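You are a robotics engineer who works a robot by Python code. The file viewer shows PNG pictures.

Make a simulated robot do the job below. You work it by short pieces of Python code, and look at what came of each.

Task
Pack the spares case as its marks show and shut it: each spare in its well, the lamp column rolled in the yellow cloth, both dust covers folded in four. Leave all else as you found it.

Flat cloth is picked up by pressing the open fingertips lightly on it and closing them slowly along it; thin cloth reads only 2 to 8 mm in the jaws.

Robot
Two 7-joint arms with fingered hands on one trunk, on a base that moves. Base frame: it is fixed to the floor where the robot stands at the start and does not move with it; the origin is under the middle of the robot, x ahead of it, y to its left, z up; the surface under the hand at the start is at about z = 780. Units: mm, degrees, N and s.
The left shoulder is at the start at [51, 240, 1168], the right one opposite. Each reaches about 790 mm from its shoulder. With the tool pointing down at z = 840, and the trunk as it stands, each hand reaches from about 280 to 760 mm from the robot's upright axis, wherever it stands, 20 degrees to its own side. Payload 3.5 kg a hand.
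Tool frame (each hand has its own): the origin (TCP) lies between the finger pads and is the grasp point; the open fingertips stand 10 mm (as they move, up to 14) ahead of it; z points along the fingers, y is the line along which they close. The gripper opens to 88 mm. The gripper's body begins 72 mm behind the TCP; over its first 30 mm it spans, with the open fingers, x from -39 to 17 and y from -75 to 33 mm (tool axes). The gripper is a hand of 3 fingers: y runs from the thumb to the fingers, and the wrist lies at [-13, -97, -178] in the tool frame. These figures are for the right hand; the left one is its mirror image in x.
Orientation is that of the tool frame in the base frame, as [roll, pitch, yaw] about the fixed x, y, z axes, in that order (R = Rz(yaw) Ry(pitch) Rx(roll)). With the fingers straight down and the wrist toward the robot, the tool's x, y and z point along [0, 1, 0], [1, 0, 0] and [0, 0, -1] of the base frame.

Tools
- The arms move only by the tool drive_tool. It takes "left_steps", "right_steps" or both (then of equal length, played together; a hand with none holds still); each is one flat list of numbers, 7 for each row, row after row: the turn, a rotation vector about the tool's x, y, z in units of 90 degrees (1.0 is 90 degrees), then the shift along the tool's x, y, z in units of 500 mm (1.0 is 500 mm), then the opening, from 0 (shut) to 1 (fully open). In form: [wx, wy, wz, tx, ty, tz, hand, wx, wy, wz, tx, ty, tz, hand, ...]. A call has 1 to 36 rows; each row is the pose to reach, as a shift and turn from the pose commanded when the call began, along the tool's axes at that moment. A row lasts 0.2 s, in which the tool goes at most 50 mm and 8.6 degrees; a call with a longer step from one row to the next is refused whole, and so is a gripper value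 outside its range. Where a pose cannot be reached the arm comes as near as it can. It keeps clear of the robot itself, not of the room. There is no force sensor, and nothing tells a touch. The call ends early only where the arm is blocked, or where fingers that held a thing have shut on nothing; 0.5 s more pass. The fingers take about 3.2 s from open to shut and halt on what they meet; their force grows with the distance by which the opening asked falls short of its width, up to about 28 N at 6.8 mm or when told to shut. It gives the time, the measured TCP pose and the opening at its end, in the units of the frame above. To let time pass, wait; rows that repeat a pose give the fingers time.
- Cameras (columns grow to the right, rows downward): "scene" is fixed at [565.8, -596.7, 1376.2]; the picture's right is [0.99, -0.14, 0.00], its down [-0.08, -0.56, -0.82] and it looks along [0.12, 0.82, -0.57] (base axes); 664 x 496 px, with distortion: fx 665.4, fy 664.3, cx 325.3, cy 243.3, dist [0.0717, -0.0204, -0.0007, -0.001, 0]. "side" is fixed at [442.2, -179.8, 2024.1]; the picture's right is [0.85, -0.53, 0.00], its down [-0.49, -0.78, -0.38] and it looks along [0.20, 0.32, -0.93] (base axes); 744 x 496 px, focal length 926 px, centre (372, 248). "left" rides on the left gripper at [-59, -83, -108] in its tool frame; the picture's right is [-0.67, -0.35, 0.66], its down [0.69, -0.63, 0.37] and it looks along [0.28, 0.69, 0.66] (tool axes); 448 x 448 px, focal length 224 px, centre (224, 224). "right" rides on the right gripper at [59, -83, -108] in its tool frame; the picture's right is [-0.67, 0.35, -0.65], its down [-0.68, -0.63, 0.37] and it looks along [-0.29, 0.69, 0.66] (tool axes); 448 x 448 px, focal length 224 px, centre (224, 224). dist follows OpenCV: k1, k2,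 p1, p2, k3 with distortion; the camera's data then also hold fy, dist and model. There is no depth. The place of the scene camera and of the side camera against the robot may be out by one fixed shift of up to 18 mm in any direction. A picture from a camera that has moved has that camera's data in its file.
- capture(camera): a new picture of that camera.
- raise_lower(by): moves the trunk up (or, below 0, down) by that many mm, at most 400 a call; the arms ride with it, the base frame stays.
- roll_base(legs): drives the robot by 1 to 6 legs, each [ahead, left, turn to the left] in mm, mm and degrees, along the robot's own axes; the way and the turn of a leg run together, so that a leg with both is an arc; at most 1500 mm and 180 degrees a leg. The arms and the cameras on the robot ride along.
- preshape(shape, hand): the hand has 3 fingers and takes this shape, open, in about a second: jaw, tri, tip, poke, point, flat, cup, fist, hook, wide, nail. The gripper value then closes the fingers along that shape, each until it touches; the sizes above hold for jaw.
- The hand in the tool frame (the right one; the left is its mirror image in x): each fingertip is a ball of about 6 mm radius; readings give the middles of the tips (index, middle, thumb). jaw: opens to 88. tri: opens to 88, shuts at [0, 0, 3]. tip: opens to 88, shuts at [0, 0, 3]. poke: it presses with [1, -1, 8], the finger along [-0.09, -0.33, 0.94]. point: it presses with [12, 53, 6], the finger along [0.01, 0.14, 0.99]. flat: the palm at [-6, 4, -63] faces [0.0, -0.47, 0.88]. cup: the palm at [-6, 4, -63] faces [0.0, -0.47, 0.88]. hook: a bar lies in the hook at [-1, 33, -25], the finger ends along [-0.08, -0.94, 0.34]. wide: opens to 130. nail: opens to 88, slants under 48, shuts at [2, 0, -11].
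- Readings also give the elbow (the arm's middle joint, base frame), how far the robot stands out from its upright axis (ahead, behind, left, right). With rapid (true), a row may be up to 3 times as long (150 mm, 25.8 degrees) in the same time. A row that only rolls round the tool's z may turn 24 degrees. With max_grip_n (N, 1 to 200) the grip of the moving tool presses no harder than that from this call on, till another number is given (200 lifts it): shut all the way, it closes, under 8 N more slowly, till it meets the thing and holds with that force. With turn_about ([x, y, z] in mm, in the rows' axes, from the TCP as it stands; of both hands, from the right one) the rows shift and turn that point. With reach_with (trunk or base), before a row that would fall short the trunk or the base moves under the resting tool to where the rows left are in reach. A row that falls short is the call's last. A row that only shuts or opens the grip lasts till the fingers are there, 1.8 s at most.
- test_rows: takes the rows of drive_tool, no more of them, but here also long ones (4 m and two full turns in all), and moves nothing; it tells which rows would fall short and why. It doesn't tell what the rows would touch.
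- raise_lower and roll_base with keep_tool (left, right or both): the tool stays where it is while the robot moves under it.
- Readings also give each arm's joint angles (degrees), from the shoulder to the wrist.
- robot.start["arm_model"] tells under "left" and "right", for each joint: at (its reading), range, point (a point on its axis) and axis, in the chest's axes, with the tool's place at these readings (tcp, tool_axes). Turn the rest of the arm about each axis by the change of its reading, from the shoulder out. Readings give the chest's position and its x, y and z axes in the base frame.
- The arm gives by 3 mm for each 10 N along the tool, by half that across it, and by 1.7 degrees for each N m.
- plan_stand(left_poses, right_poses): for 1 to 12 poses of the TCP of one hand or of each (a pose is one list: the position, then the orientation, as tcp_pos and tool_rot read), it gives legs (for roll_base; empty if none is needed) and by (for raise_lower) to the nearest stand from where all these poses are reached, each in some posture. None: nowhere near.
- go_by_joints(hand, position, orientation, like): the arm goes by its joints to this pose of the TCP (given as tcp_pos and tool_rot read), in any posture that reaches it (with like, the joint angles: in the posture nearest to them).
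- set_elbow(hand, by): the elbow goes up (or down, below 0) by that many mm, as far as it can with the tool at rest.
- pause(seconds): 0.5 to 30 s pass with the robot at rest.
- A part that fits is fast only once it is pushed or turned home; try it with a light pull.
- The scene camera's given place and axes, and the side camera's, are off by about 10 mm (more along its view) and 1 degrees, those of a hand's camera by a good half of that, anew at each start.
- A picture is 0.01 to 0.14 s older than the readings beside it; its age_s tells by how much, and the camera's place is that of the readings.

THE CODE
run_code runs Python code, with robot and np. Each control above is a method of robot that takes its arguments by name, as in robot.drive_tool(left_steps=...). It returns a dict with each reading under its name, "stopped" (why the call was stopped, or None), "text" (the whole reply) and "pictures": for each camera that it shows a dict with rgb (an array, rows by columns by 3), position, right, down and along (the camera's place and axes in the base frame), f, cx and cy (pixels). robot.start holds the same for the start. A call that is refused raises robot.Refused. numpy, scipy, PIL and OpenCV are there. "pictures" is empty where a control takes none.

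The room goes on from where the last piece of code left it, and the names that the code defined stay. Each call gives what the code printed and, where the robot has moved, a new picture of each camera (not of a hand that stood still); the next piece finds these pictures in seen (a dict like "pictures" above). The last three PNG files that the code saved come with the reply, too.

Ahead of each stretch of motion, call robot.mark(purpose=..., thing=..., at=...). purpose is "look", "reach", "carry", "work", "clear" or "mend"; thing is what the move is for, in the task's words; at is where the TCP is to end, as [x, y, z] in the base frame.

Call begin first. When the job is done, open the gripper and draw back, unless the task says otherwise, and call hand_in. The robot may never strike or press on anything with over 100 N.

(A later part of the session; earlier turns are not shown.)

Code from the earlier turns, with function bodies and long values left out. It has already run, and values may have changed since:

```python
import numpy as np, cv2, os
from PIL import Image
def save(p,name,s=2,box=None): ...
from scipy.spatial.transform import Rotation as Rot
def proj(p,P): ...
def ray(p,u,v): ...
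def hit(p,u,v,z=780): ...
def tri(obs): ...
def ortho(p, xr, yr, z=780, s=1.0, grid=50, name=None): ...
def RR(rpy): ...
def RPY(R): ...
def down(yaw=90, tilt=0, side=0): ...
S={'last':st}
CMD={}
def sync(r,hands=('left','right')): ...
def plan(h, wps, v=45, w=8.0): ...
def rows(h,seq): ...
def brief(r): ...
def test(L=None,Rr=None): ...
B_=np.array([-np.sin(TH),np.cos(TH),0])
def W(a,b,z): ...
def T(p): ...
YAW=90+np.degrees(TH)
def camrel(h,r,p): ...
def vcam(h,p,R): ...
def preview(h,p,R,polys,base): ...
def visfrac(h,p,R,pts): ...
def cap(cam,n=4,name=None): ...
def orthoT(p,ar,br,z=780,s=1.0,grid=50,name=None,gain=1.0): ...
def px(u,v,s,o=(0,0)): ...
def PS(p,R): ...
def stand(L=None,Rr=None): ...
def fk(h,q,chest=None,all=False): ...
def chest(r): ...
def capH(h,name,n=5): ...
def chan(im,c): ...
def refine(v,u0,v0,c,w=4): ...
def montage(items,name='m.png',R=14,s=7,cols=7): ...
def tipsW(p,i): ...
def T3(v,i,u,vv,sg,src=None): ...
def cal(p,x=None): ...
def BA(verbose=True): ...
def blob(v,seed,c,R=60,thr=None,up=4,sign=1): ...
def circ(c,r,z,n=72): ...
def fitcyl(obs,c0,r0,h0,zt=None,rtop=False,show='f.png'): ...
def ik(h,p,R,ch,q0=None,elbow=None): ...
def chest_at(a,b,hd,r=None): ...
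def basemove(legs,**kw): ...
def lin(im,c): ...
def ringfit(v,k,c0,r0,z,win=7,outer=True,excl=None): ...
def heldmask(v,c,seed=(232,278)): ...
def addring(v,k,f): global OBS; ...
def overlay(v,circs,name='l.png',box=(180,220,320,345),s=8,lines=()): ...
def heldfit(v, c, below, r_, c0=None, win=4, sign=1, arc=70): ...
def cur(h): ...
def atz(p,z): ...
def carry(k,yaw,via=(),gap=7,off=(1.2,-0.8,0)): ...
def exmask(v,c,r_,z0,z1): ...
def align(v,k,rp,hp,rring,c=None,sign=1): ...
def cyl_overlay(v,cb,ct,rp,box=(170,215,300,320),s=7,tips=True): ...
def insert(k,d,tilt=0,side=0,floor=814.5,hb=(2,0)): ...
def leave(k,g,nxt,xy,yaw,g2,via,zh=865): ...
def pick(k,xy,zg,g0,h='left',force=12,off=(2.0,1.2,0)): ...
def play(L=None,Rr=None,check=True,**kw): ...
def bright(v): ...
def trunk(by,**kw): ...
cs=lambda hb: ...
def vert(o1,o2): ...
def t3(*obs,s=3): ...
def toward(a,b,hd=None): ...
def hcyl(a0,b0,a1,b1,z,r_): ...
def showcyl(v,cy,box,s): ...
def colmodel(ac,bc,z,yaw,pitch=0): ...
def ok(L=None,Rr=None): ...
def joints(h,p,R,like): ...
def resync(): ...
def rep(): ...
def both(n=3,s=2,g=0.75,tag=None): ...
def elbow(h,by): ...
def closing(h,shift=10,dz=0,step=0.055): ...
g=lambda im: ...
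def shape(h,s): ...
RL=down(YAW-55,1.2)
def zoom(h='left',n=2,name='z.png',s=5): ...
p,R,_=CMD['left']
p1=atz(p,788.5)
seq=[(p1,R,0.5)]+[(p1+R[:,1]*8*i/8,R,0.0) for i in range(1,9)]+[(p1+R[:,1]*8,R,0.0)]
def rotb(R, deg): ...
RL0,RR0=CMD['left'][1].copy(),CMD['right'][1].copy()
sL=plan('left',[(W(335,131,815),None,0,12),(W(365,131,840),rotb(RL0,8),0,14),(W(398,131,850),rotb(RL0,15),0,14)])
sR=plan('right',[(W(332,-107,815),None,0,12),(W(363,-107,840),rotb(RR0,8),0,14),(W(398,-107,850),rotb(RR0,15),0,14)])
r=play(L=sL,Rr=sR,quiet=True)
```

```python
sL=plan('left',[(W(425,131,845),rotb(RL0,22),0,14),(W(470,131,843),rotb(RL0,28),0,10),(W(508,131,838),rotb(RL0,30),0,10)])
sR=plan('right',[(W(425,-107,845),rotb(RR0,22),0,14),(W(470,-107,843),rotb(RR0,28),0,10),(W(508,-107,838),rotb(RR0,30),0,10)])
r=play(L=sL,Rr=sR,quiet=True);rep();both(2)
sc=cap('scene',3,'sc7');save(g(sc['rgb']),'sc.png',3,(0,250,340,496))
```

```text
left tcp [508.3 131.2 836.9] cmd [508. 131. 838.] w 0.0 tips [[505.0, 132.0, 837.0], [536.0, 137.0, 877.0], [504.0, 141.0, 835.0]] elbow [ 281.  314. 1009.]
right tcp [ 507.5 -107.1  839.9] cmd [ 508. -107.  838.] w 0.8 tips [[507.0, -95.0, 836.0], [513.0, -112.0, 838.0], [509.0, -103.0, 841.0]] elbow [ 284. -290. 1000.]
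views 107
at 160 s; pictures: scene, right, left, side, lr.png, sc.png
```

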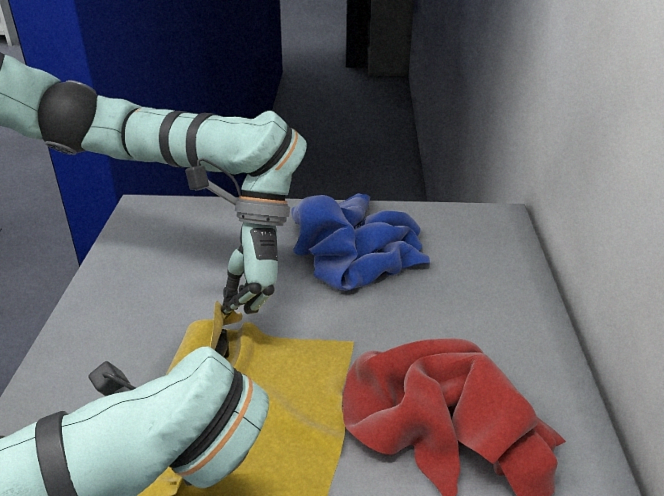

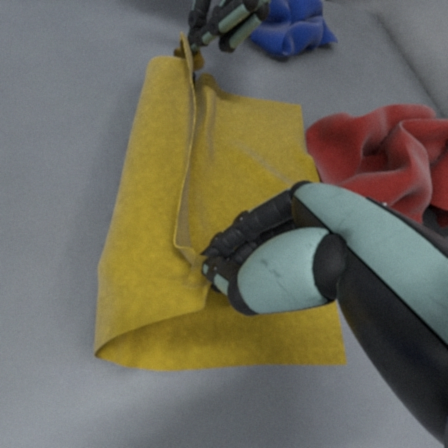

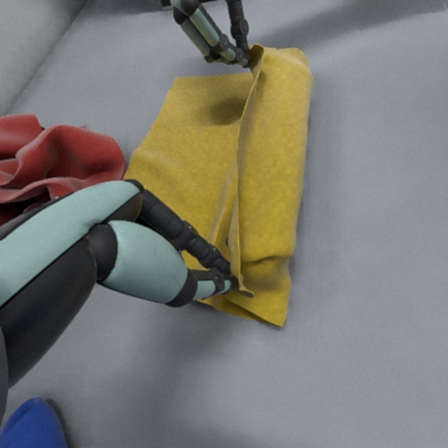

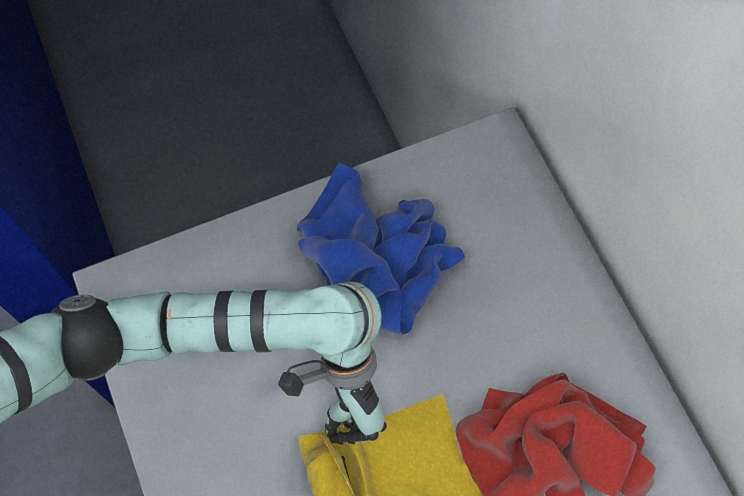

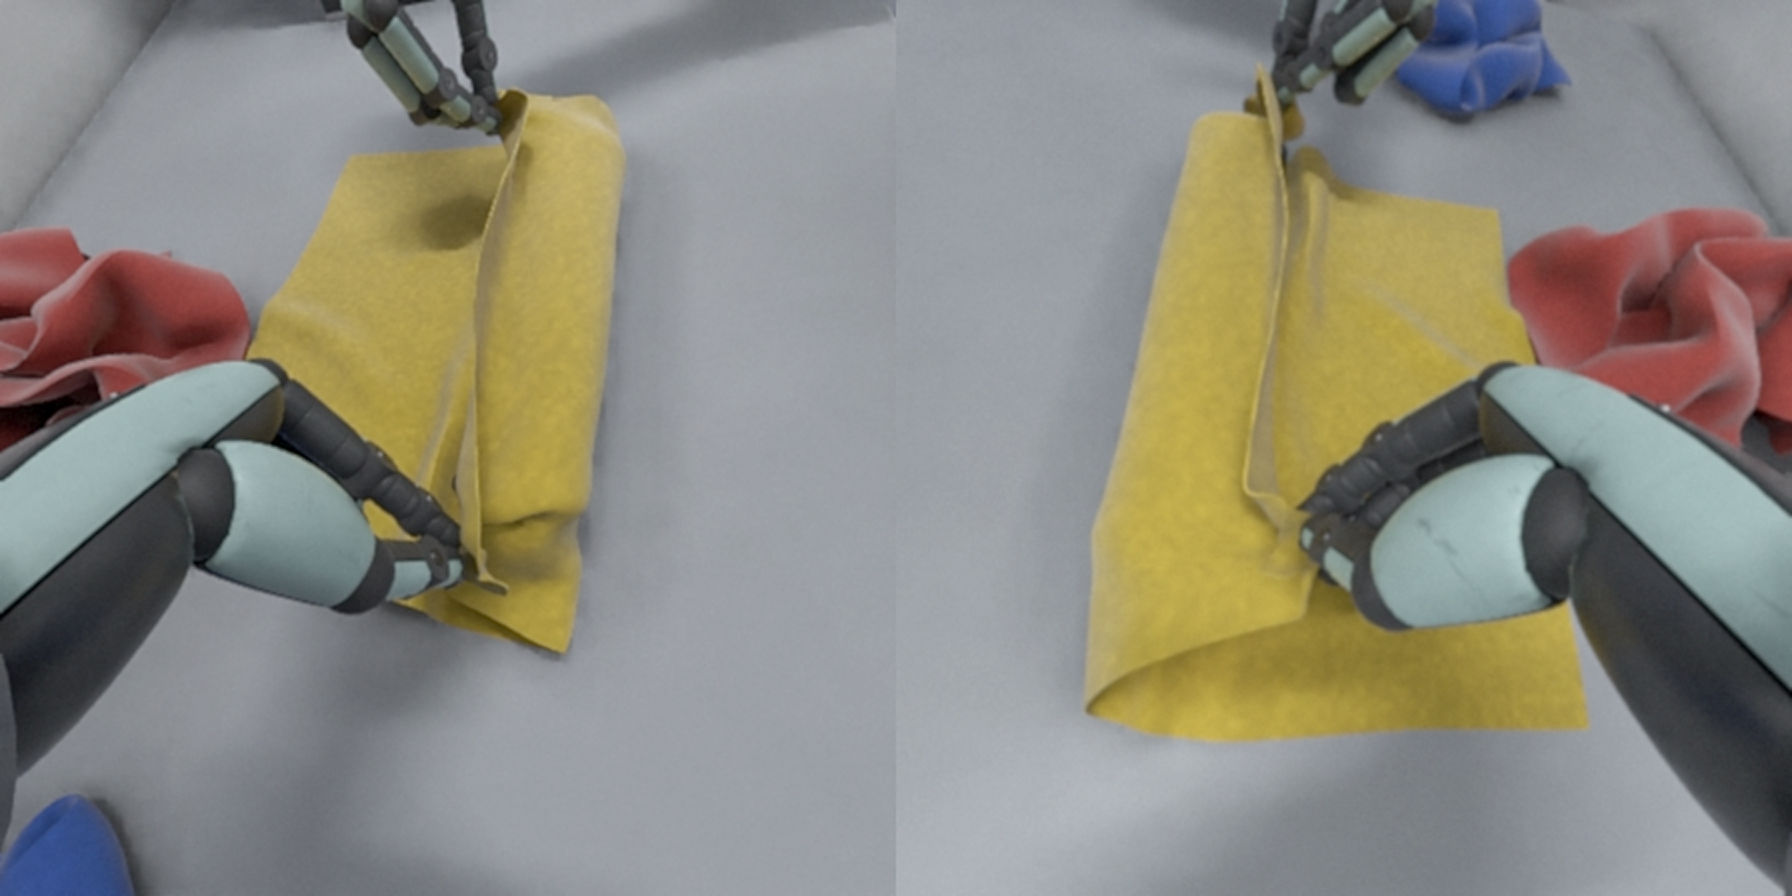

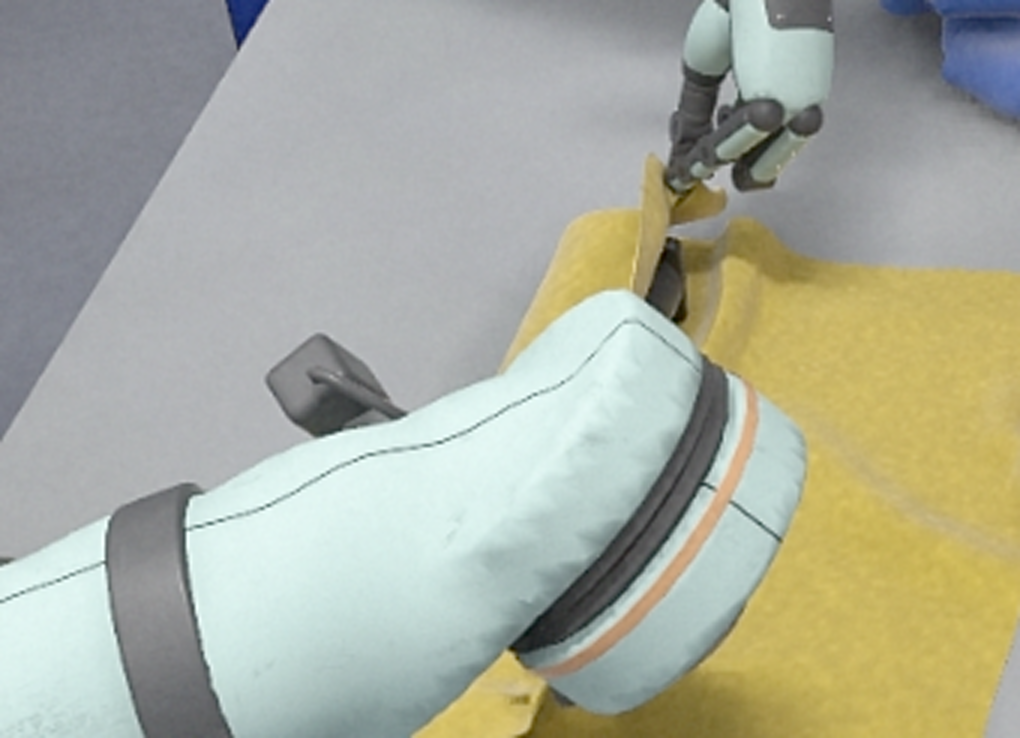

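```python
si=cap('side',3,'si7')
ims=[orthoT(cal(v),(380,700),(-200,220),z=z,s=2,grid=20,gain=1.2) for v,z in(('l107',802),('r107',802),('si7',800),('sc7',802))]
Image.fromarray(np.vstack([np.hstack(ims[:2]),np.hstack(ims[2:])])).save('o.png')
```

```text
at 160 s; pictures: o.png
```

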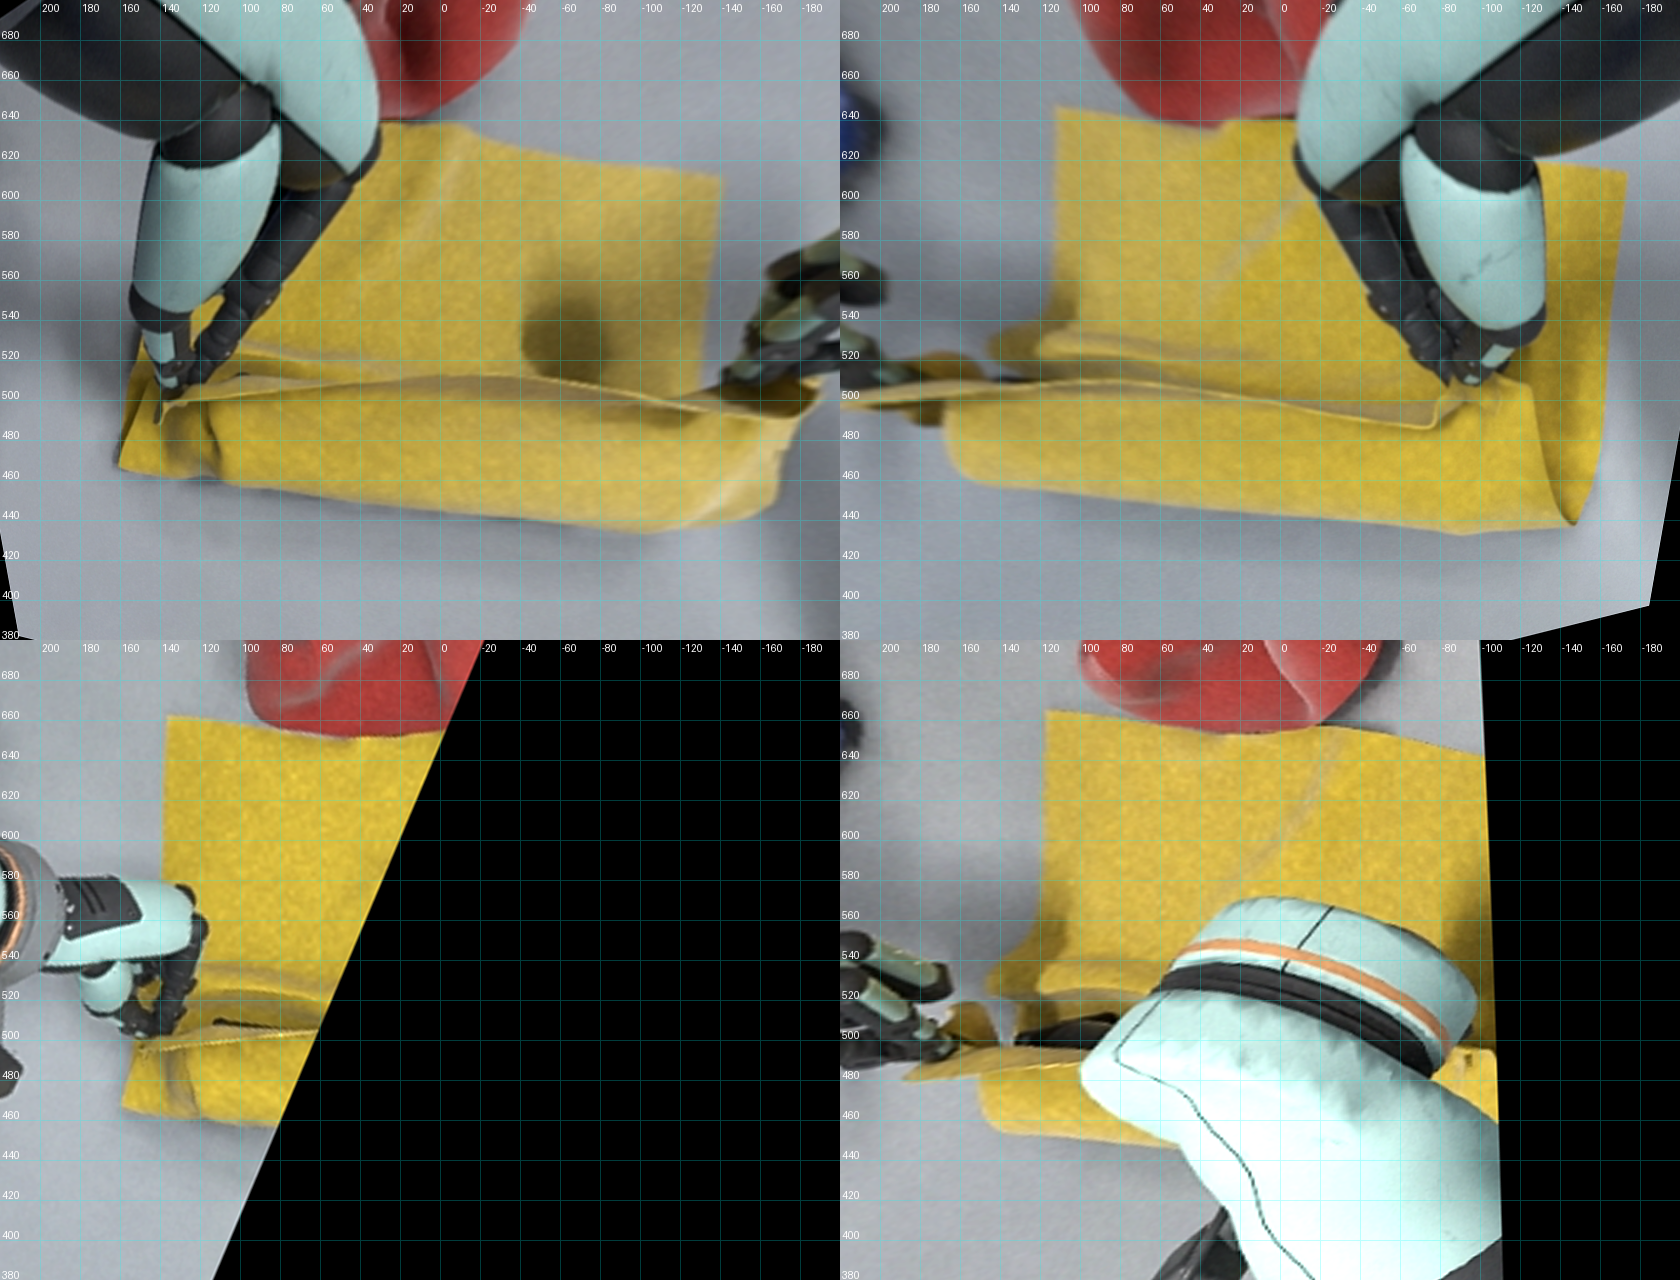

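```python
sL=plan('left',[(W(514,131,824),rotb(RL0,35),0,8),(W(515,131,808),None,0,8)])
sR=plan('right',[(W(503,-109,815),rotb(RR0,35),0,12),(W(493,-110,798),None,0,10)])
r=play(L=sL,Rr=sR,quiet=True)
robot.mark(purpose='clear',thing='yellow cloth',at=list(W(520,150,860)))
r=play(L=plan('left',[(None,None,0.32)]),Rr=plan('right',[(None,None,0.32)]),quiet=True)
r=play(L=plan('left',[(W(527,138,822),None,None,12),(W(520,140,870),rotb(RL0,15),None,25)]),Rr=plan('right',[(W(506,-117,815),None,None,12),(W(500,-120,870),rotb(RR0,15),None,25)]),quiet=True)
rep();k=both(2)
```

```text
left tcp [520.1 141.  869.6] cmd [520. 140. 870.] w 30.2 tips [[531.0, 123.0, 865.0], [534.0, 148.0, 908.0], [508.0, 158.0, 870.0]] elbow [259. 342. 999.]
right tcp [ 499.6 -120.3  872. ] cmd [ 500. -120.  870.] w 29.4 tips [[506.0, -100.0, 867.0], [517.0, -110.0, 865.0], [487.0, -138.0, 873.0]] elbow [ 251. -327.  972.]
views 108
at 164 s; pictures: scene, right, left, side, lr.png
```

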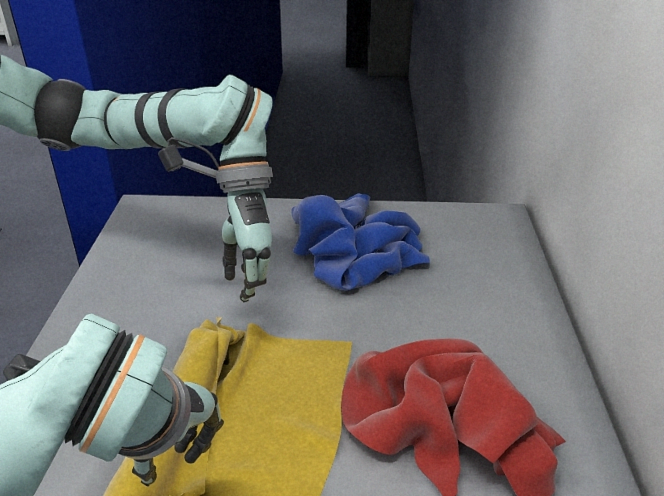

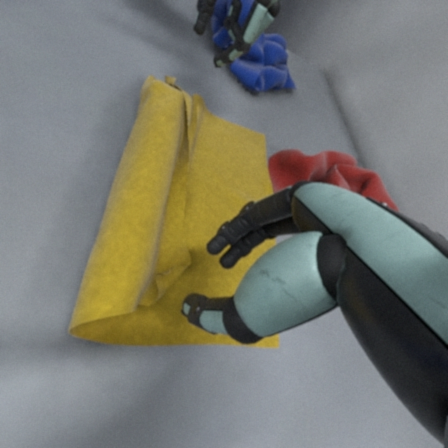

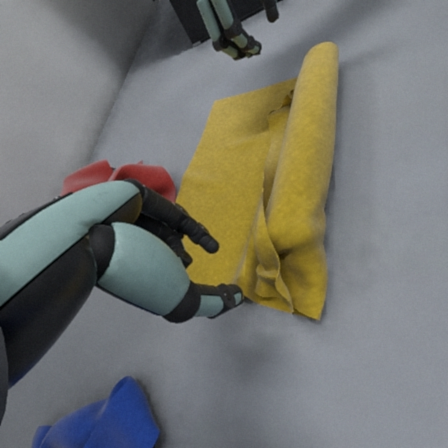

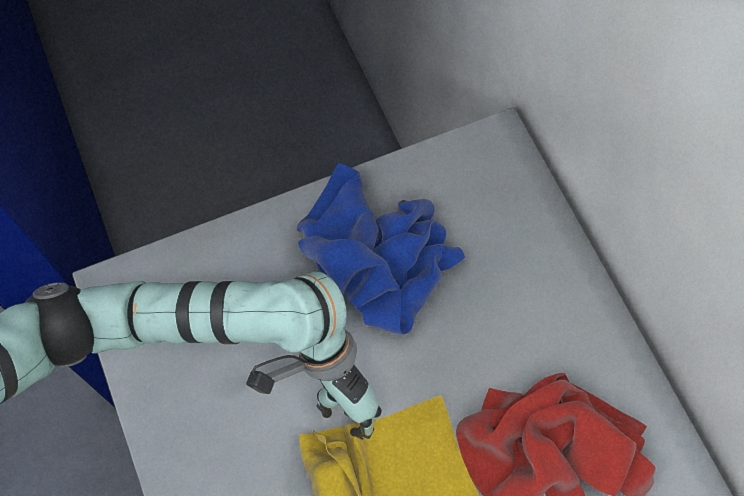

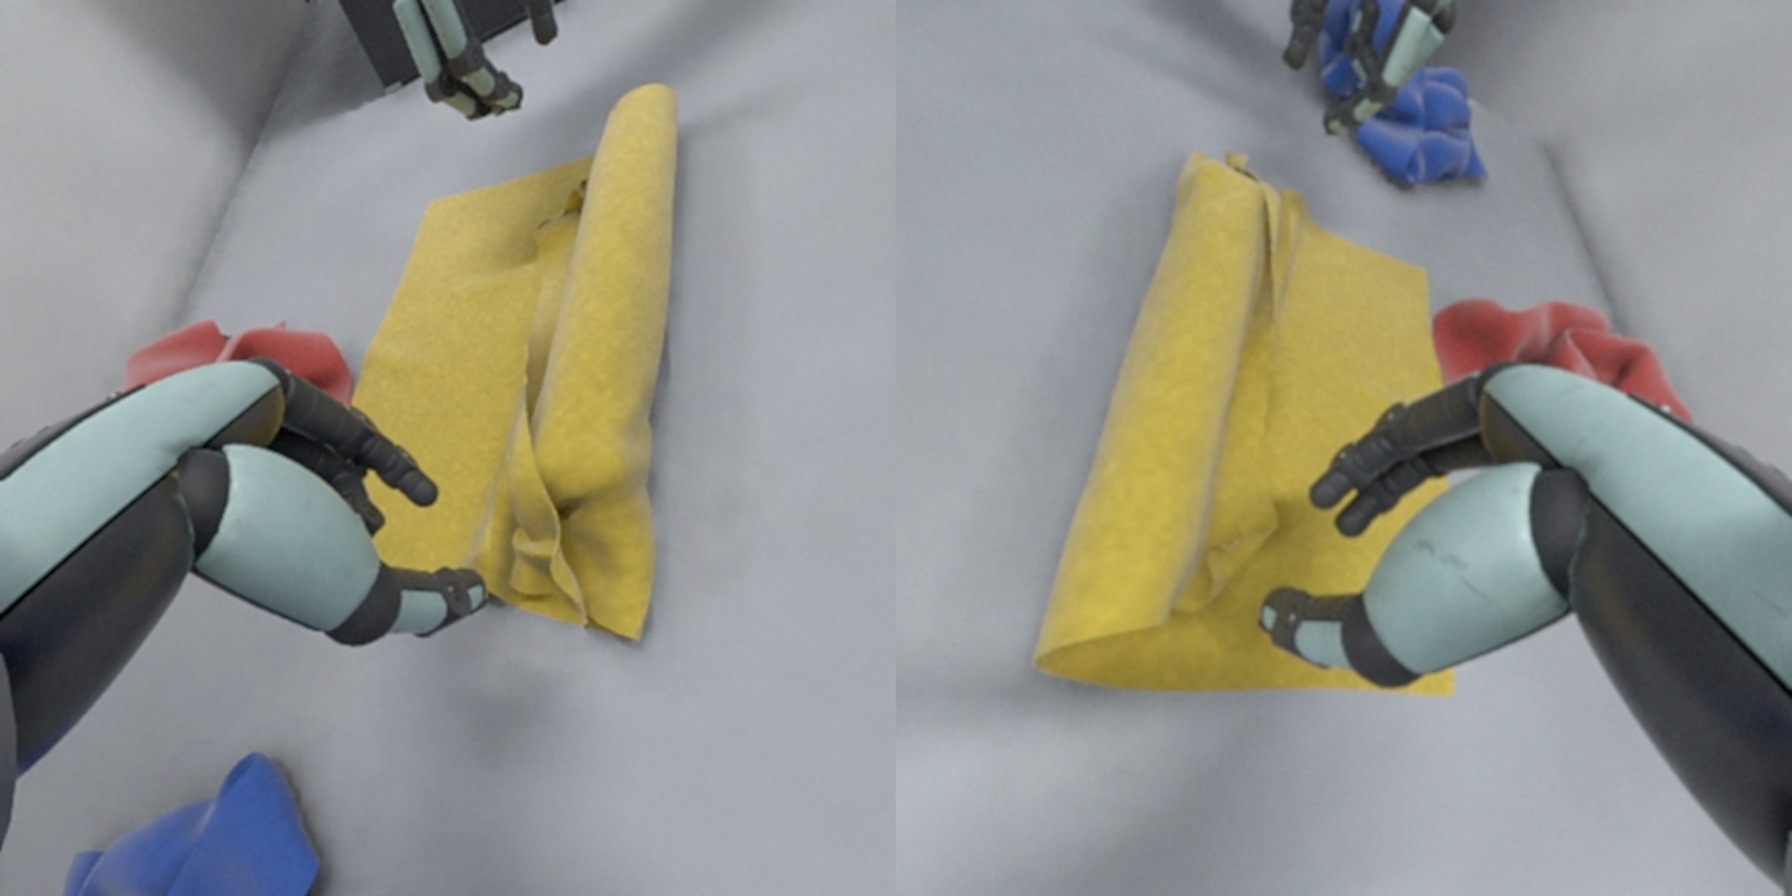

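```python
si=cap('side',3,'si8');sc=cap('scene',3,'sc8')
def quad(vs,ar=(380,700),br=(-200,220),s=2,name='o.png',grid=20,gain=1.2):
    ims=[orthoT(cal(v),ar,br,z=z,s=s,grid=grid,gain=gain) for v,z in vs]
    im=np.vstack([np.hstack(ims[:2]),np.hstack(ims[2:])]) if len(ims)==4 else np.hstack(ims)
    Image.fromarray(im).save(name)
quad((('l108',802),('r108',802),('si8',790),('r108',783)))
```

```text
at 164 s; pictures: o.png
```

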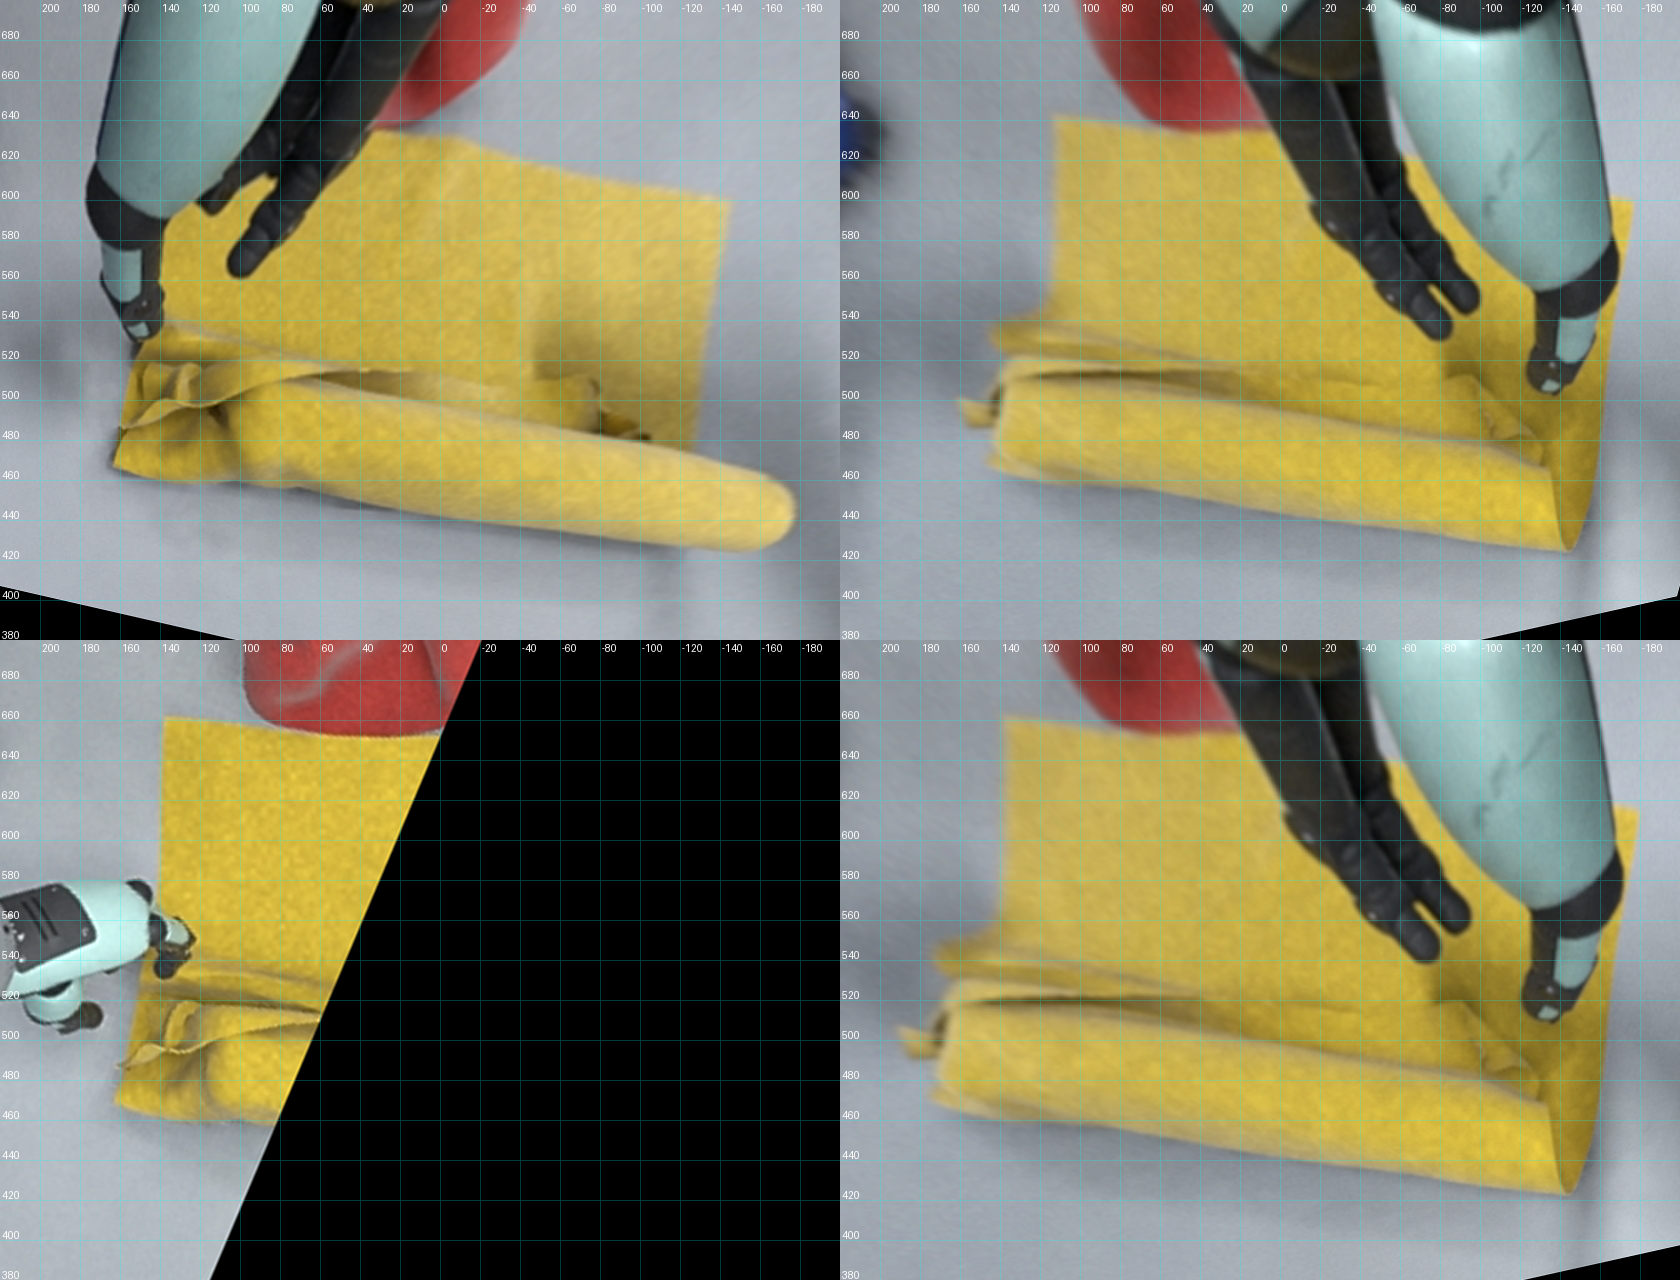

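```python
def RZ(d): return Rot.from_euler('z',d,degrees=True).as_matrix()
def rollpose(h,ac,bc,zc,yaw,th,back=0,s=62,side=18):
    sg=1 if h=='left' else -1
    R=RZ(yaw)@rotb(down(YAW,0,-sg*side),-th)
    X=W(ac,bc,zc)+RZ(yaw)@(B_*sg*s)
    return X-R@np.array([2*sg,-1.5,8+back]),R
def seqs(poses): # poses: (ac,bc,zc,yaw,th,back,g[,v])
    return [plan(h,[(*rollpose(h,*p[:6]),p[6])+tuple(p[7:]) for p in poses]) for h in('left','right')]
def arc(p0,p1,n,g0,g1=None,bump=0,backmid=0):
    out=[]
    for i in range(1,n+1):
        t=i/n;p=np.array(p0,float)+(np.array(p1,float)-np.array(p0,float))*t;p[2]+=bump*np.sin(np.pi*t);p[5]+=backmid*np.sin(np.pi*t)
        out.append((*p,g0 if g1 is None else g0+(g1-g0)*t))
    return out
robot.mark(purpose='reach',thing='lamp column in the yellow cloth',at=list(W(470,70,808)))
shape('left','jaw')
pa=(471,8,804,-8.5,30,0)
pre=[(471,8,804,-8.5,22,55,0.8),(471,8,804,-8.5,30,22,0.8,20),(*pa,0.78,12)]
sL,sR=seqs(pre+arc(pa,(468,8,808,0,-38,0),10,0.78))
print(len(sL),len(sR),ok(L=sL,Rr=sR))
```

```text
left jaw 78.1 [[-5.3, 48.6, 2.5], [8.4, 44.3, 2.9], [0.1, -48.6, 2.2]] None
21 23 True
at 165 s; pictures: scene, left, side
```

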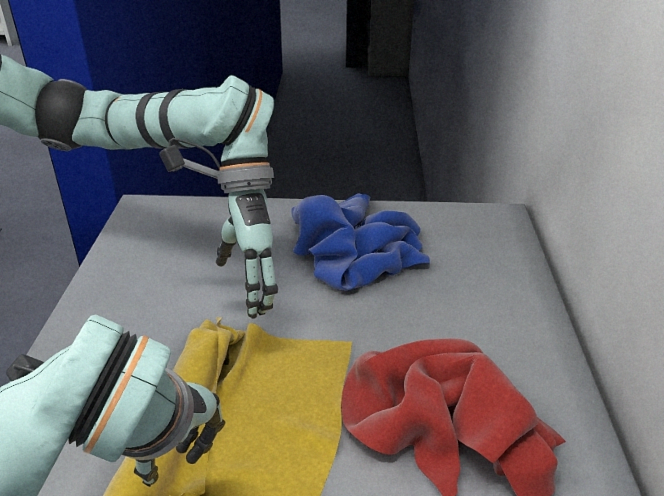

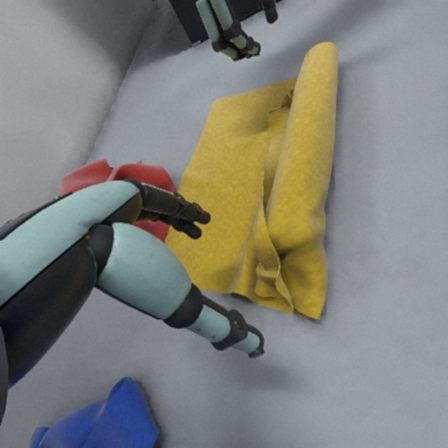

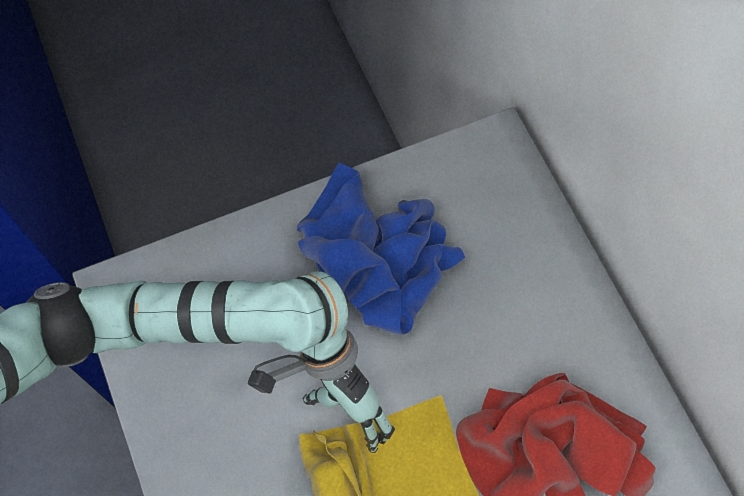

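```python
resync()
sL,sR=seqs(pre);r=play(L=sL,Rr=sR,quiet=True);rep()
r=play(L=plan('left',[(None,None,0)]),Rr=plan('right',[(None,None,0)]),max_grip_n=14,quiet=True);rep();both(2)
```

```text
left tcp [476.9  69.9 812. ] cmd [477.5  70.3 811.9] w 68.6 tips [[512.0, 59.0, 830.0], [516.0, 72.0, 827.0], [443.0, 75.0, 790.0]] elbow [ 60. 276. 871.]
right tcp [458.6 -53.5 812. ] cmd [459.  -53.5 811.9] w 68.3 tips [[495.0, -53.0, 831.0], [495.0, -66.0, 826.0], [425.0, -48.0, 789.0]] elbow [  84. -299.  874.]
OFF left [-1.6 -0.1  2.6] 0.2
left tcp [475.9  69.9 814.5] cmd [477.5  70.3 811.9] w 38.9 tips [[497.0, 61.0, 825.0], [503.0, 73.0, 822.0], [456.0, 72.0, 798.0]] elbow [ 60. 276. 871.]
right tcp [457.7 -53.7 813.4] cmd [459.  -53.5 811.9] w 38.6 tips [[480.0, -51.0, 823.0], [482.0, -65.0, 820.0], [433.0, -49.0, 797.0]] elbow [  84. -299.  874.]
views 109
at 171 s; pictures: scene, right, left, side, lr.png
```

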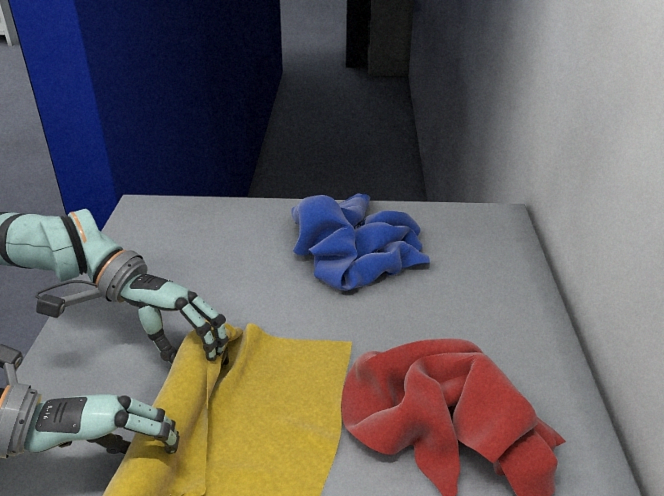

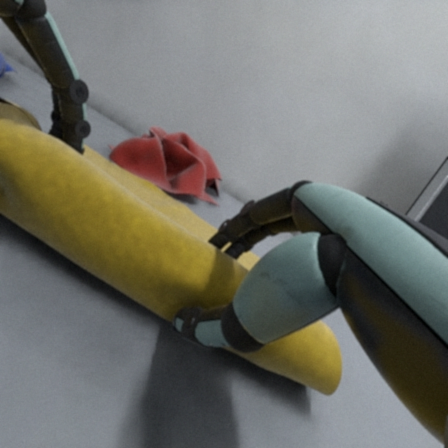

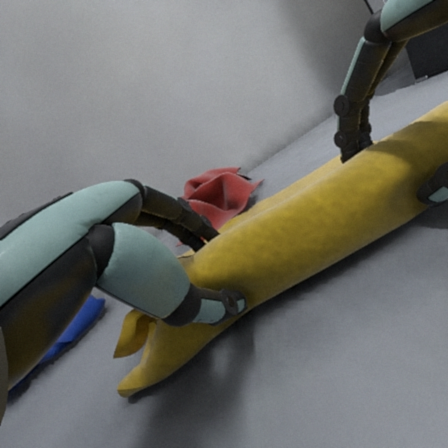

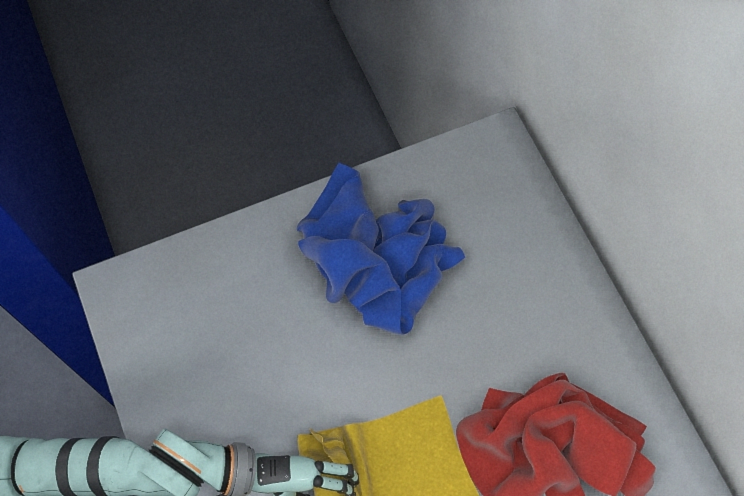

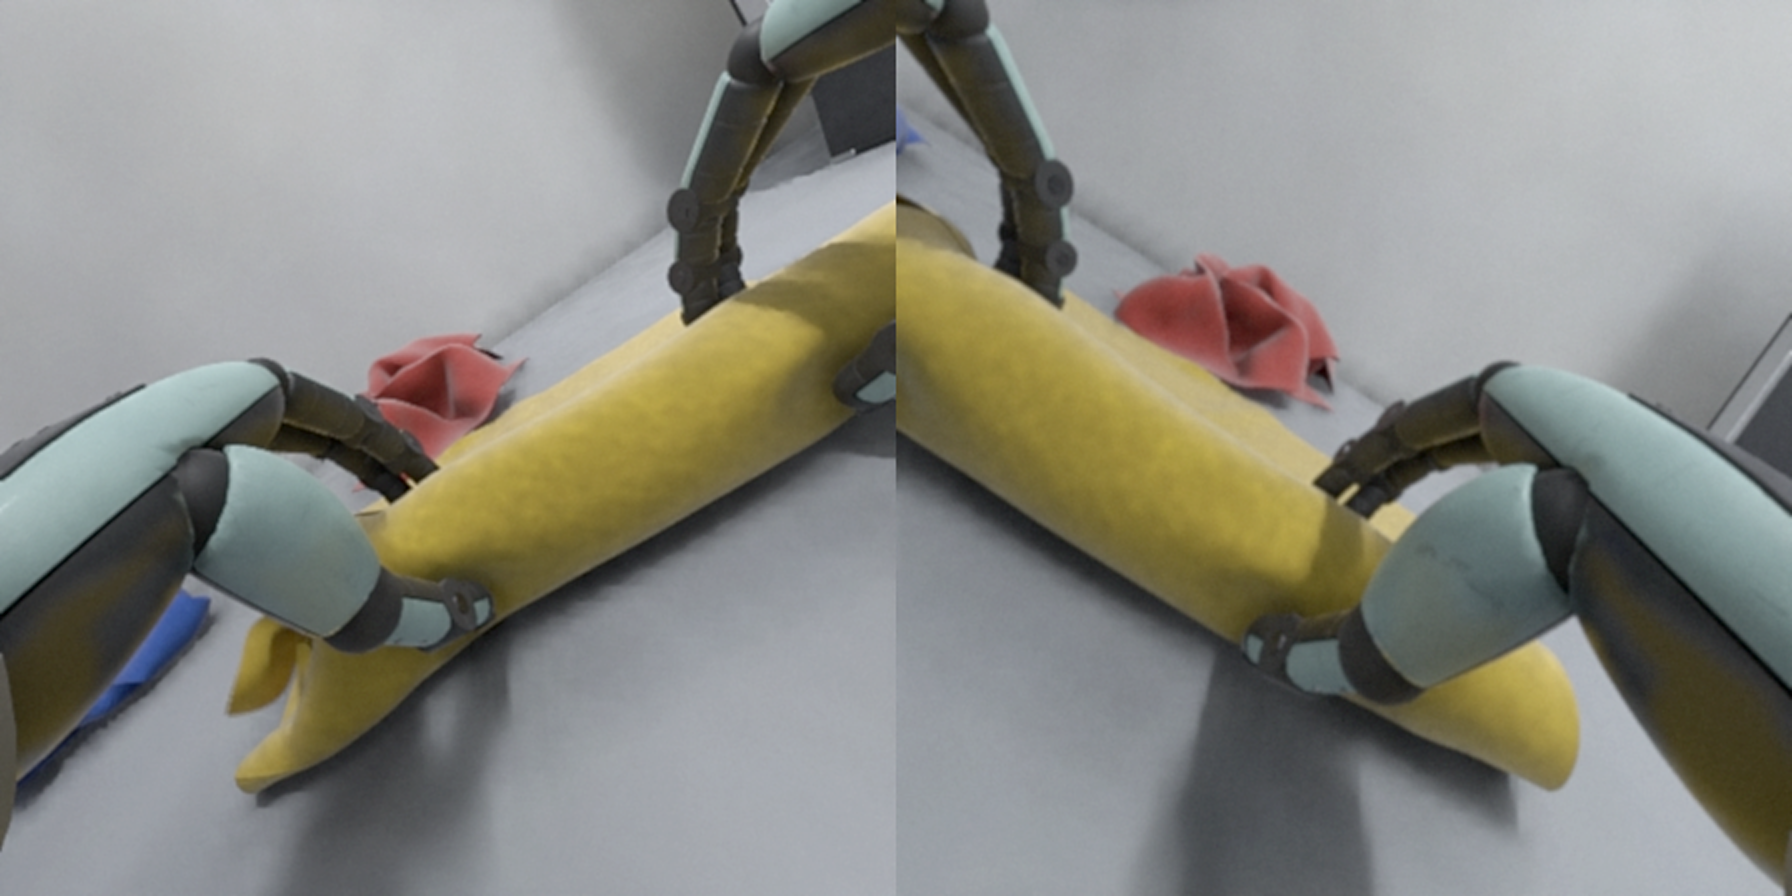

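```python
robot.mark(purpose='work',thing='lamp column in the yellow cloth',at=list(W(472,70,812)))
pb=(468,8,807,0,-40,0)
sL,sR=seqs(arc(pa,pb,11,0,bump=4));r=play(L=sL,Rr=sR,quiet=True);rep();both(2)
```

```text
OFF left [ 3.7 -1.8  9.5] 62.1
OFF right [-13.6   2.5   2.8] 61.2
STOPPED t: 172.2
left_tcp_pos: [483.3, -10.5, 821.8]
left_tool_rot: [157.2, 17.1, 66.0]
left_grip_width: 32.2
left_shape: jaw
left_fingertips: [[-5.0, 21.2, 4.1], [8.8, 25.7, 2.8], [-1.8, -21.2, 3.5]]
left_joint angles: [11.5, 13.0, -19.4, 109.2, 25.3, -55.4, 38.5]
left_elbow: [130.0, 262.0, 876.0]
right_tcp_pos: [445.3, -129.6, 815.1]
right_tool_rot: [158.3, -16.7, 79.2]
right_grip_width: 37.5
right_shape: jaw
right_fingertips: [[5.1, 23.1, 4.1], [-9.5, 23.9, 3.9], [1.2, -28.6, 2.4]]
right_joint angles: [16.3, 11.8, -37.4, 108.1, -2.6, -69.6, 80.4]
right_elbow: [50.0, -308.0, 878.0]
left joints allow a turn about the tool's z of: [50.0, -20.0]
right joints allow a turn about the tool's z of: [20.0, -230.0]
trunk travel left (down, up): [-248.0, 207.0]
robot x, y, heading: [-23.5, -13.7, -9.9]
stands out: [540.0, 260.0, 360.0, 340.0]
chest position: [-16.1, -12.4, 1171.8]
chest axes: [[0.9782, -0.1732, -0.1146], [0.1743, 0.9847, -0.0001], [0.1129, -0.0199, 0.9934]]
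stopped in row 3 (left hand): the arm was blocked; the commanded pose is now the measured one
left tcp [478.4  69.4 821.8] cmd [478.4  69.4 821.8] w 32.2 tips [[498.0, 61.0, 828.0], [505.0, 73.0, 826.0], [460.0, 69.0, 811.0]] elbow [ 85. 280. 876.]
right tcp [460.6 -54.3 815.1] cmd [460.6 -54.3 815.1] w 37.5 tips [[484.0, -51.0, 821.0], [484.0, -65.0, 817.0], [435.0, -49.0, 803.0]] elbow [ 100. -296.  878.]
views 110
at 173 s; pictures: scene, right, left, side, lr.png
```

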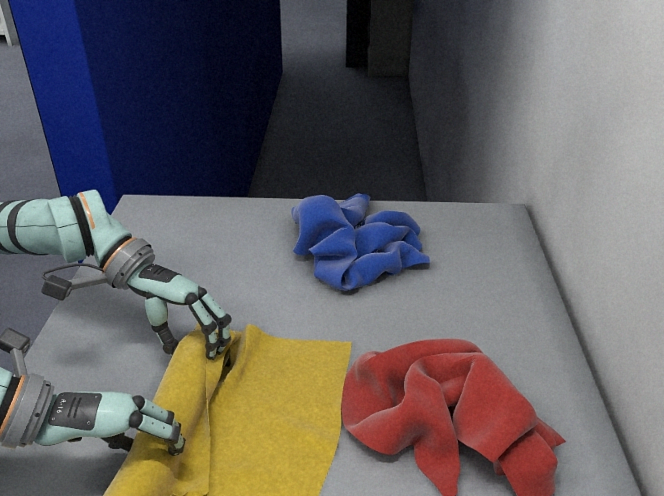

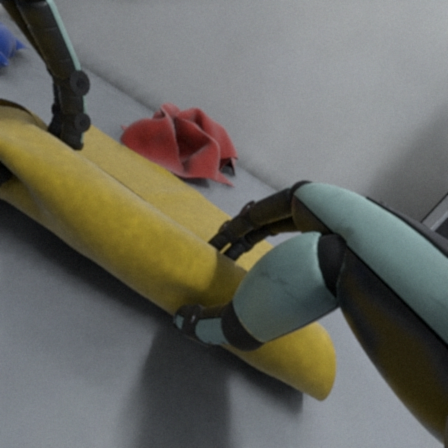

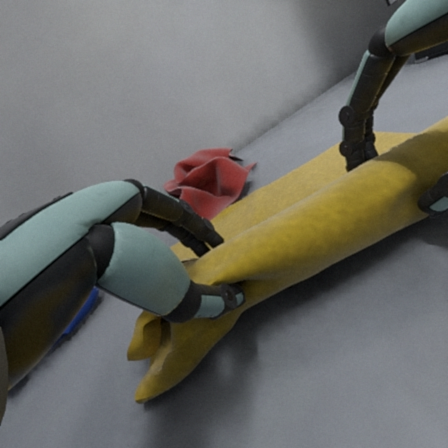

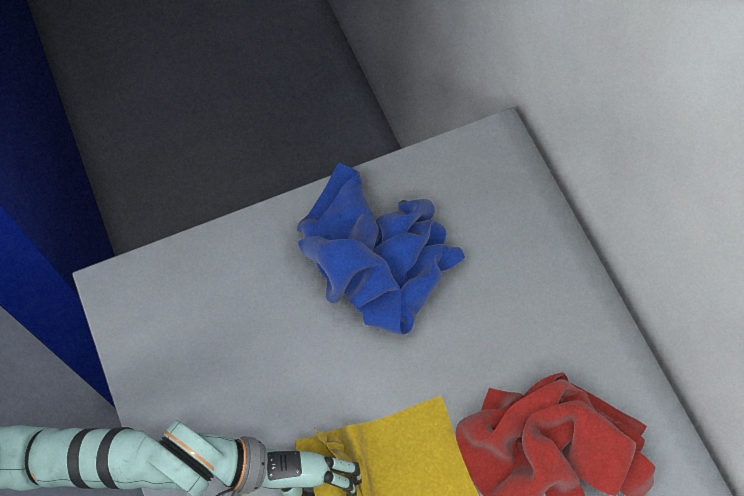

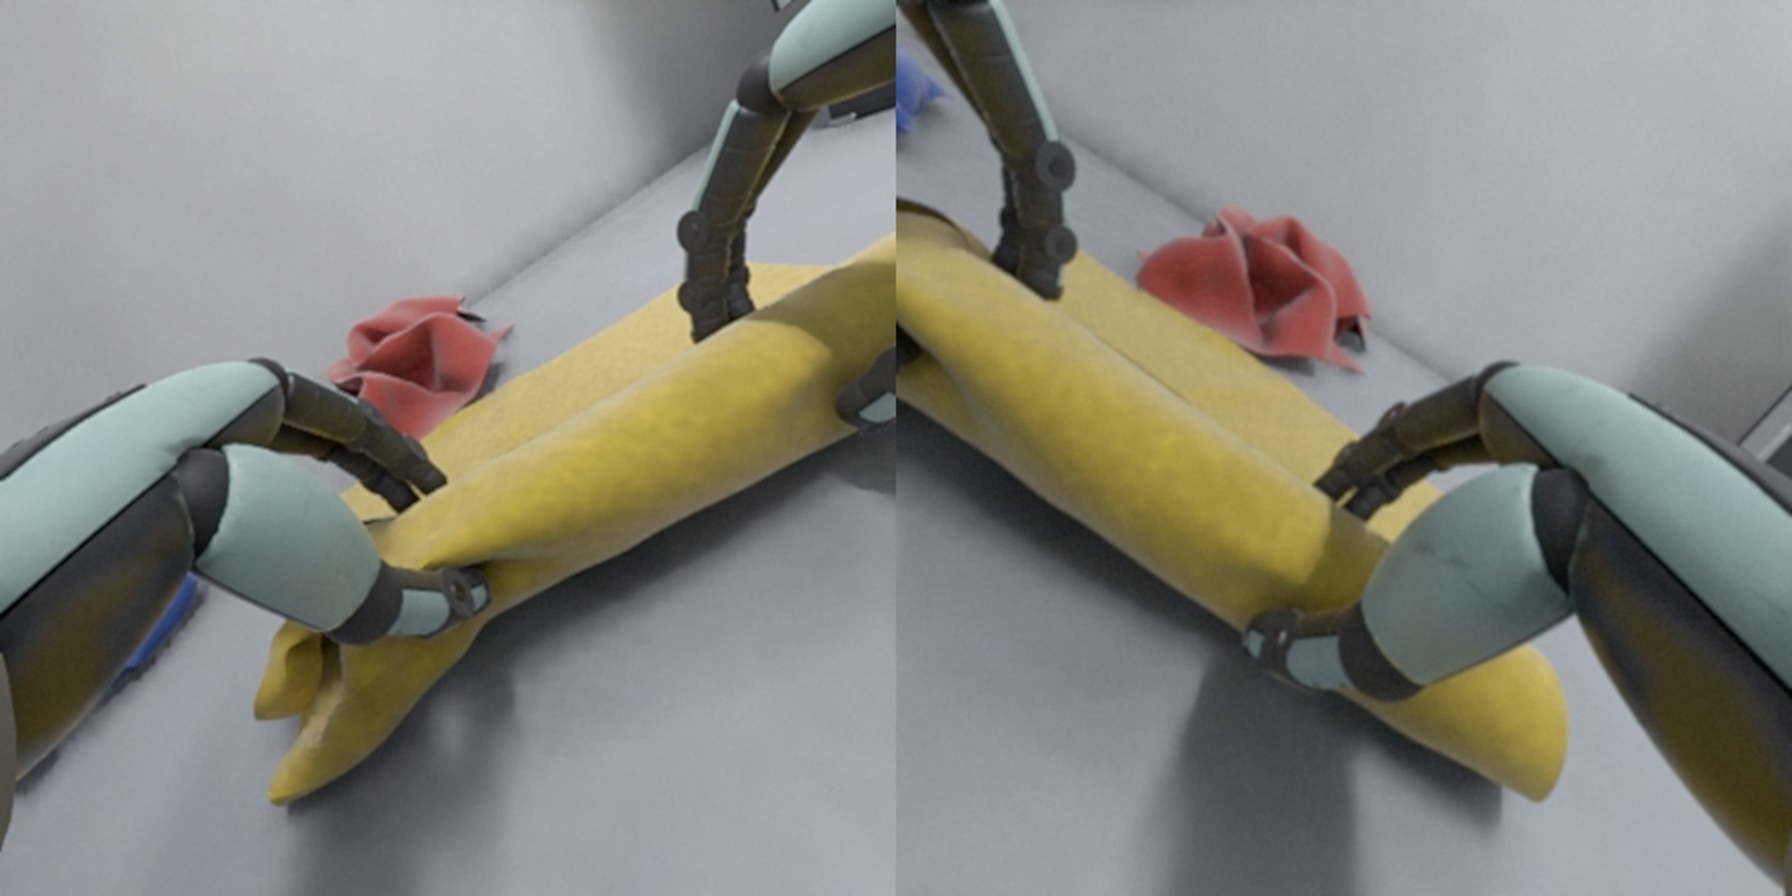

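```python
def rollpose(h,ac,bc,zc,yaw,th,back=0,s=62,side=18):
    sg=1 if h=='left' else -1
    R=RZ(yaw)@rotb(down(YAW,0,-sg*side),-th)
    X=W(ac,bc,zc)+RZ(yaw)@(B_*sg*s)
    return X-R@np.array([1*sg,-2,2+back]),R
robot.mark(purpose='mend',thing='lamp column in the yellow cloth',at=list(W(480,70,805)))
r=play(L=plan('left',[(None,None,0.72)]),Rr=plan('right',[(None,None,0.72)]),quiet=True);resync()
pa=(471.5,8,802.5,-9.3,22,0)
sL,sR=seqs([(*pa,0.72,7)]);r=play(L=sL,Rr=sR,quiet=True);rep()
r=play(L=plan('left',[(None,None,0)]),Rr=plan('right',[(None,None,0)]),max_grip_n=14,quiet=True);rep();both(2)
```

```text
left tcp [482.8  69.3 805.1] cmd [482.5  68.7 805.3] w 65.0 tips [[518.0, 58.0, 817.0], [520.0, 71.0, 814.0], [449.0, 74.0, 788.0]] elbow [ 88. 285. 878.]
right tcp [463.  -52.7 805.9] cmd [462.5 -53.  805.3] w 65.2 tips [[500.0, -52.0, 818.0], [500.0, -66.0, 814.0], [429.0, -47.0, 789.0]] elbow [ 106. -302.  880.]
left tcp [482.5  69.1 805.5] cmd [482.5  68.7 805.3] w 41.2 tips [[502.0, 60.0, 811.0], [505.0, 73.0, 808.0], [452.0, 73.0, 791.0]] elbow [ 88. 285. 878.]
right tcp [462.7 -52.6 806.1] cmd [462.5 -53.  805.3] w 39.5 tips [[484.0, -50.0, 812.0], [483.0, -64.0, 808.0], [433.0, -48.0, 792.0]] elbow [ 106. -301.  880.]
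views 111
at 177 s; pictures: scene, right, left, side, lr.png
```

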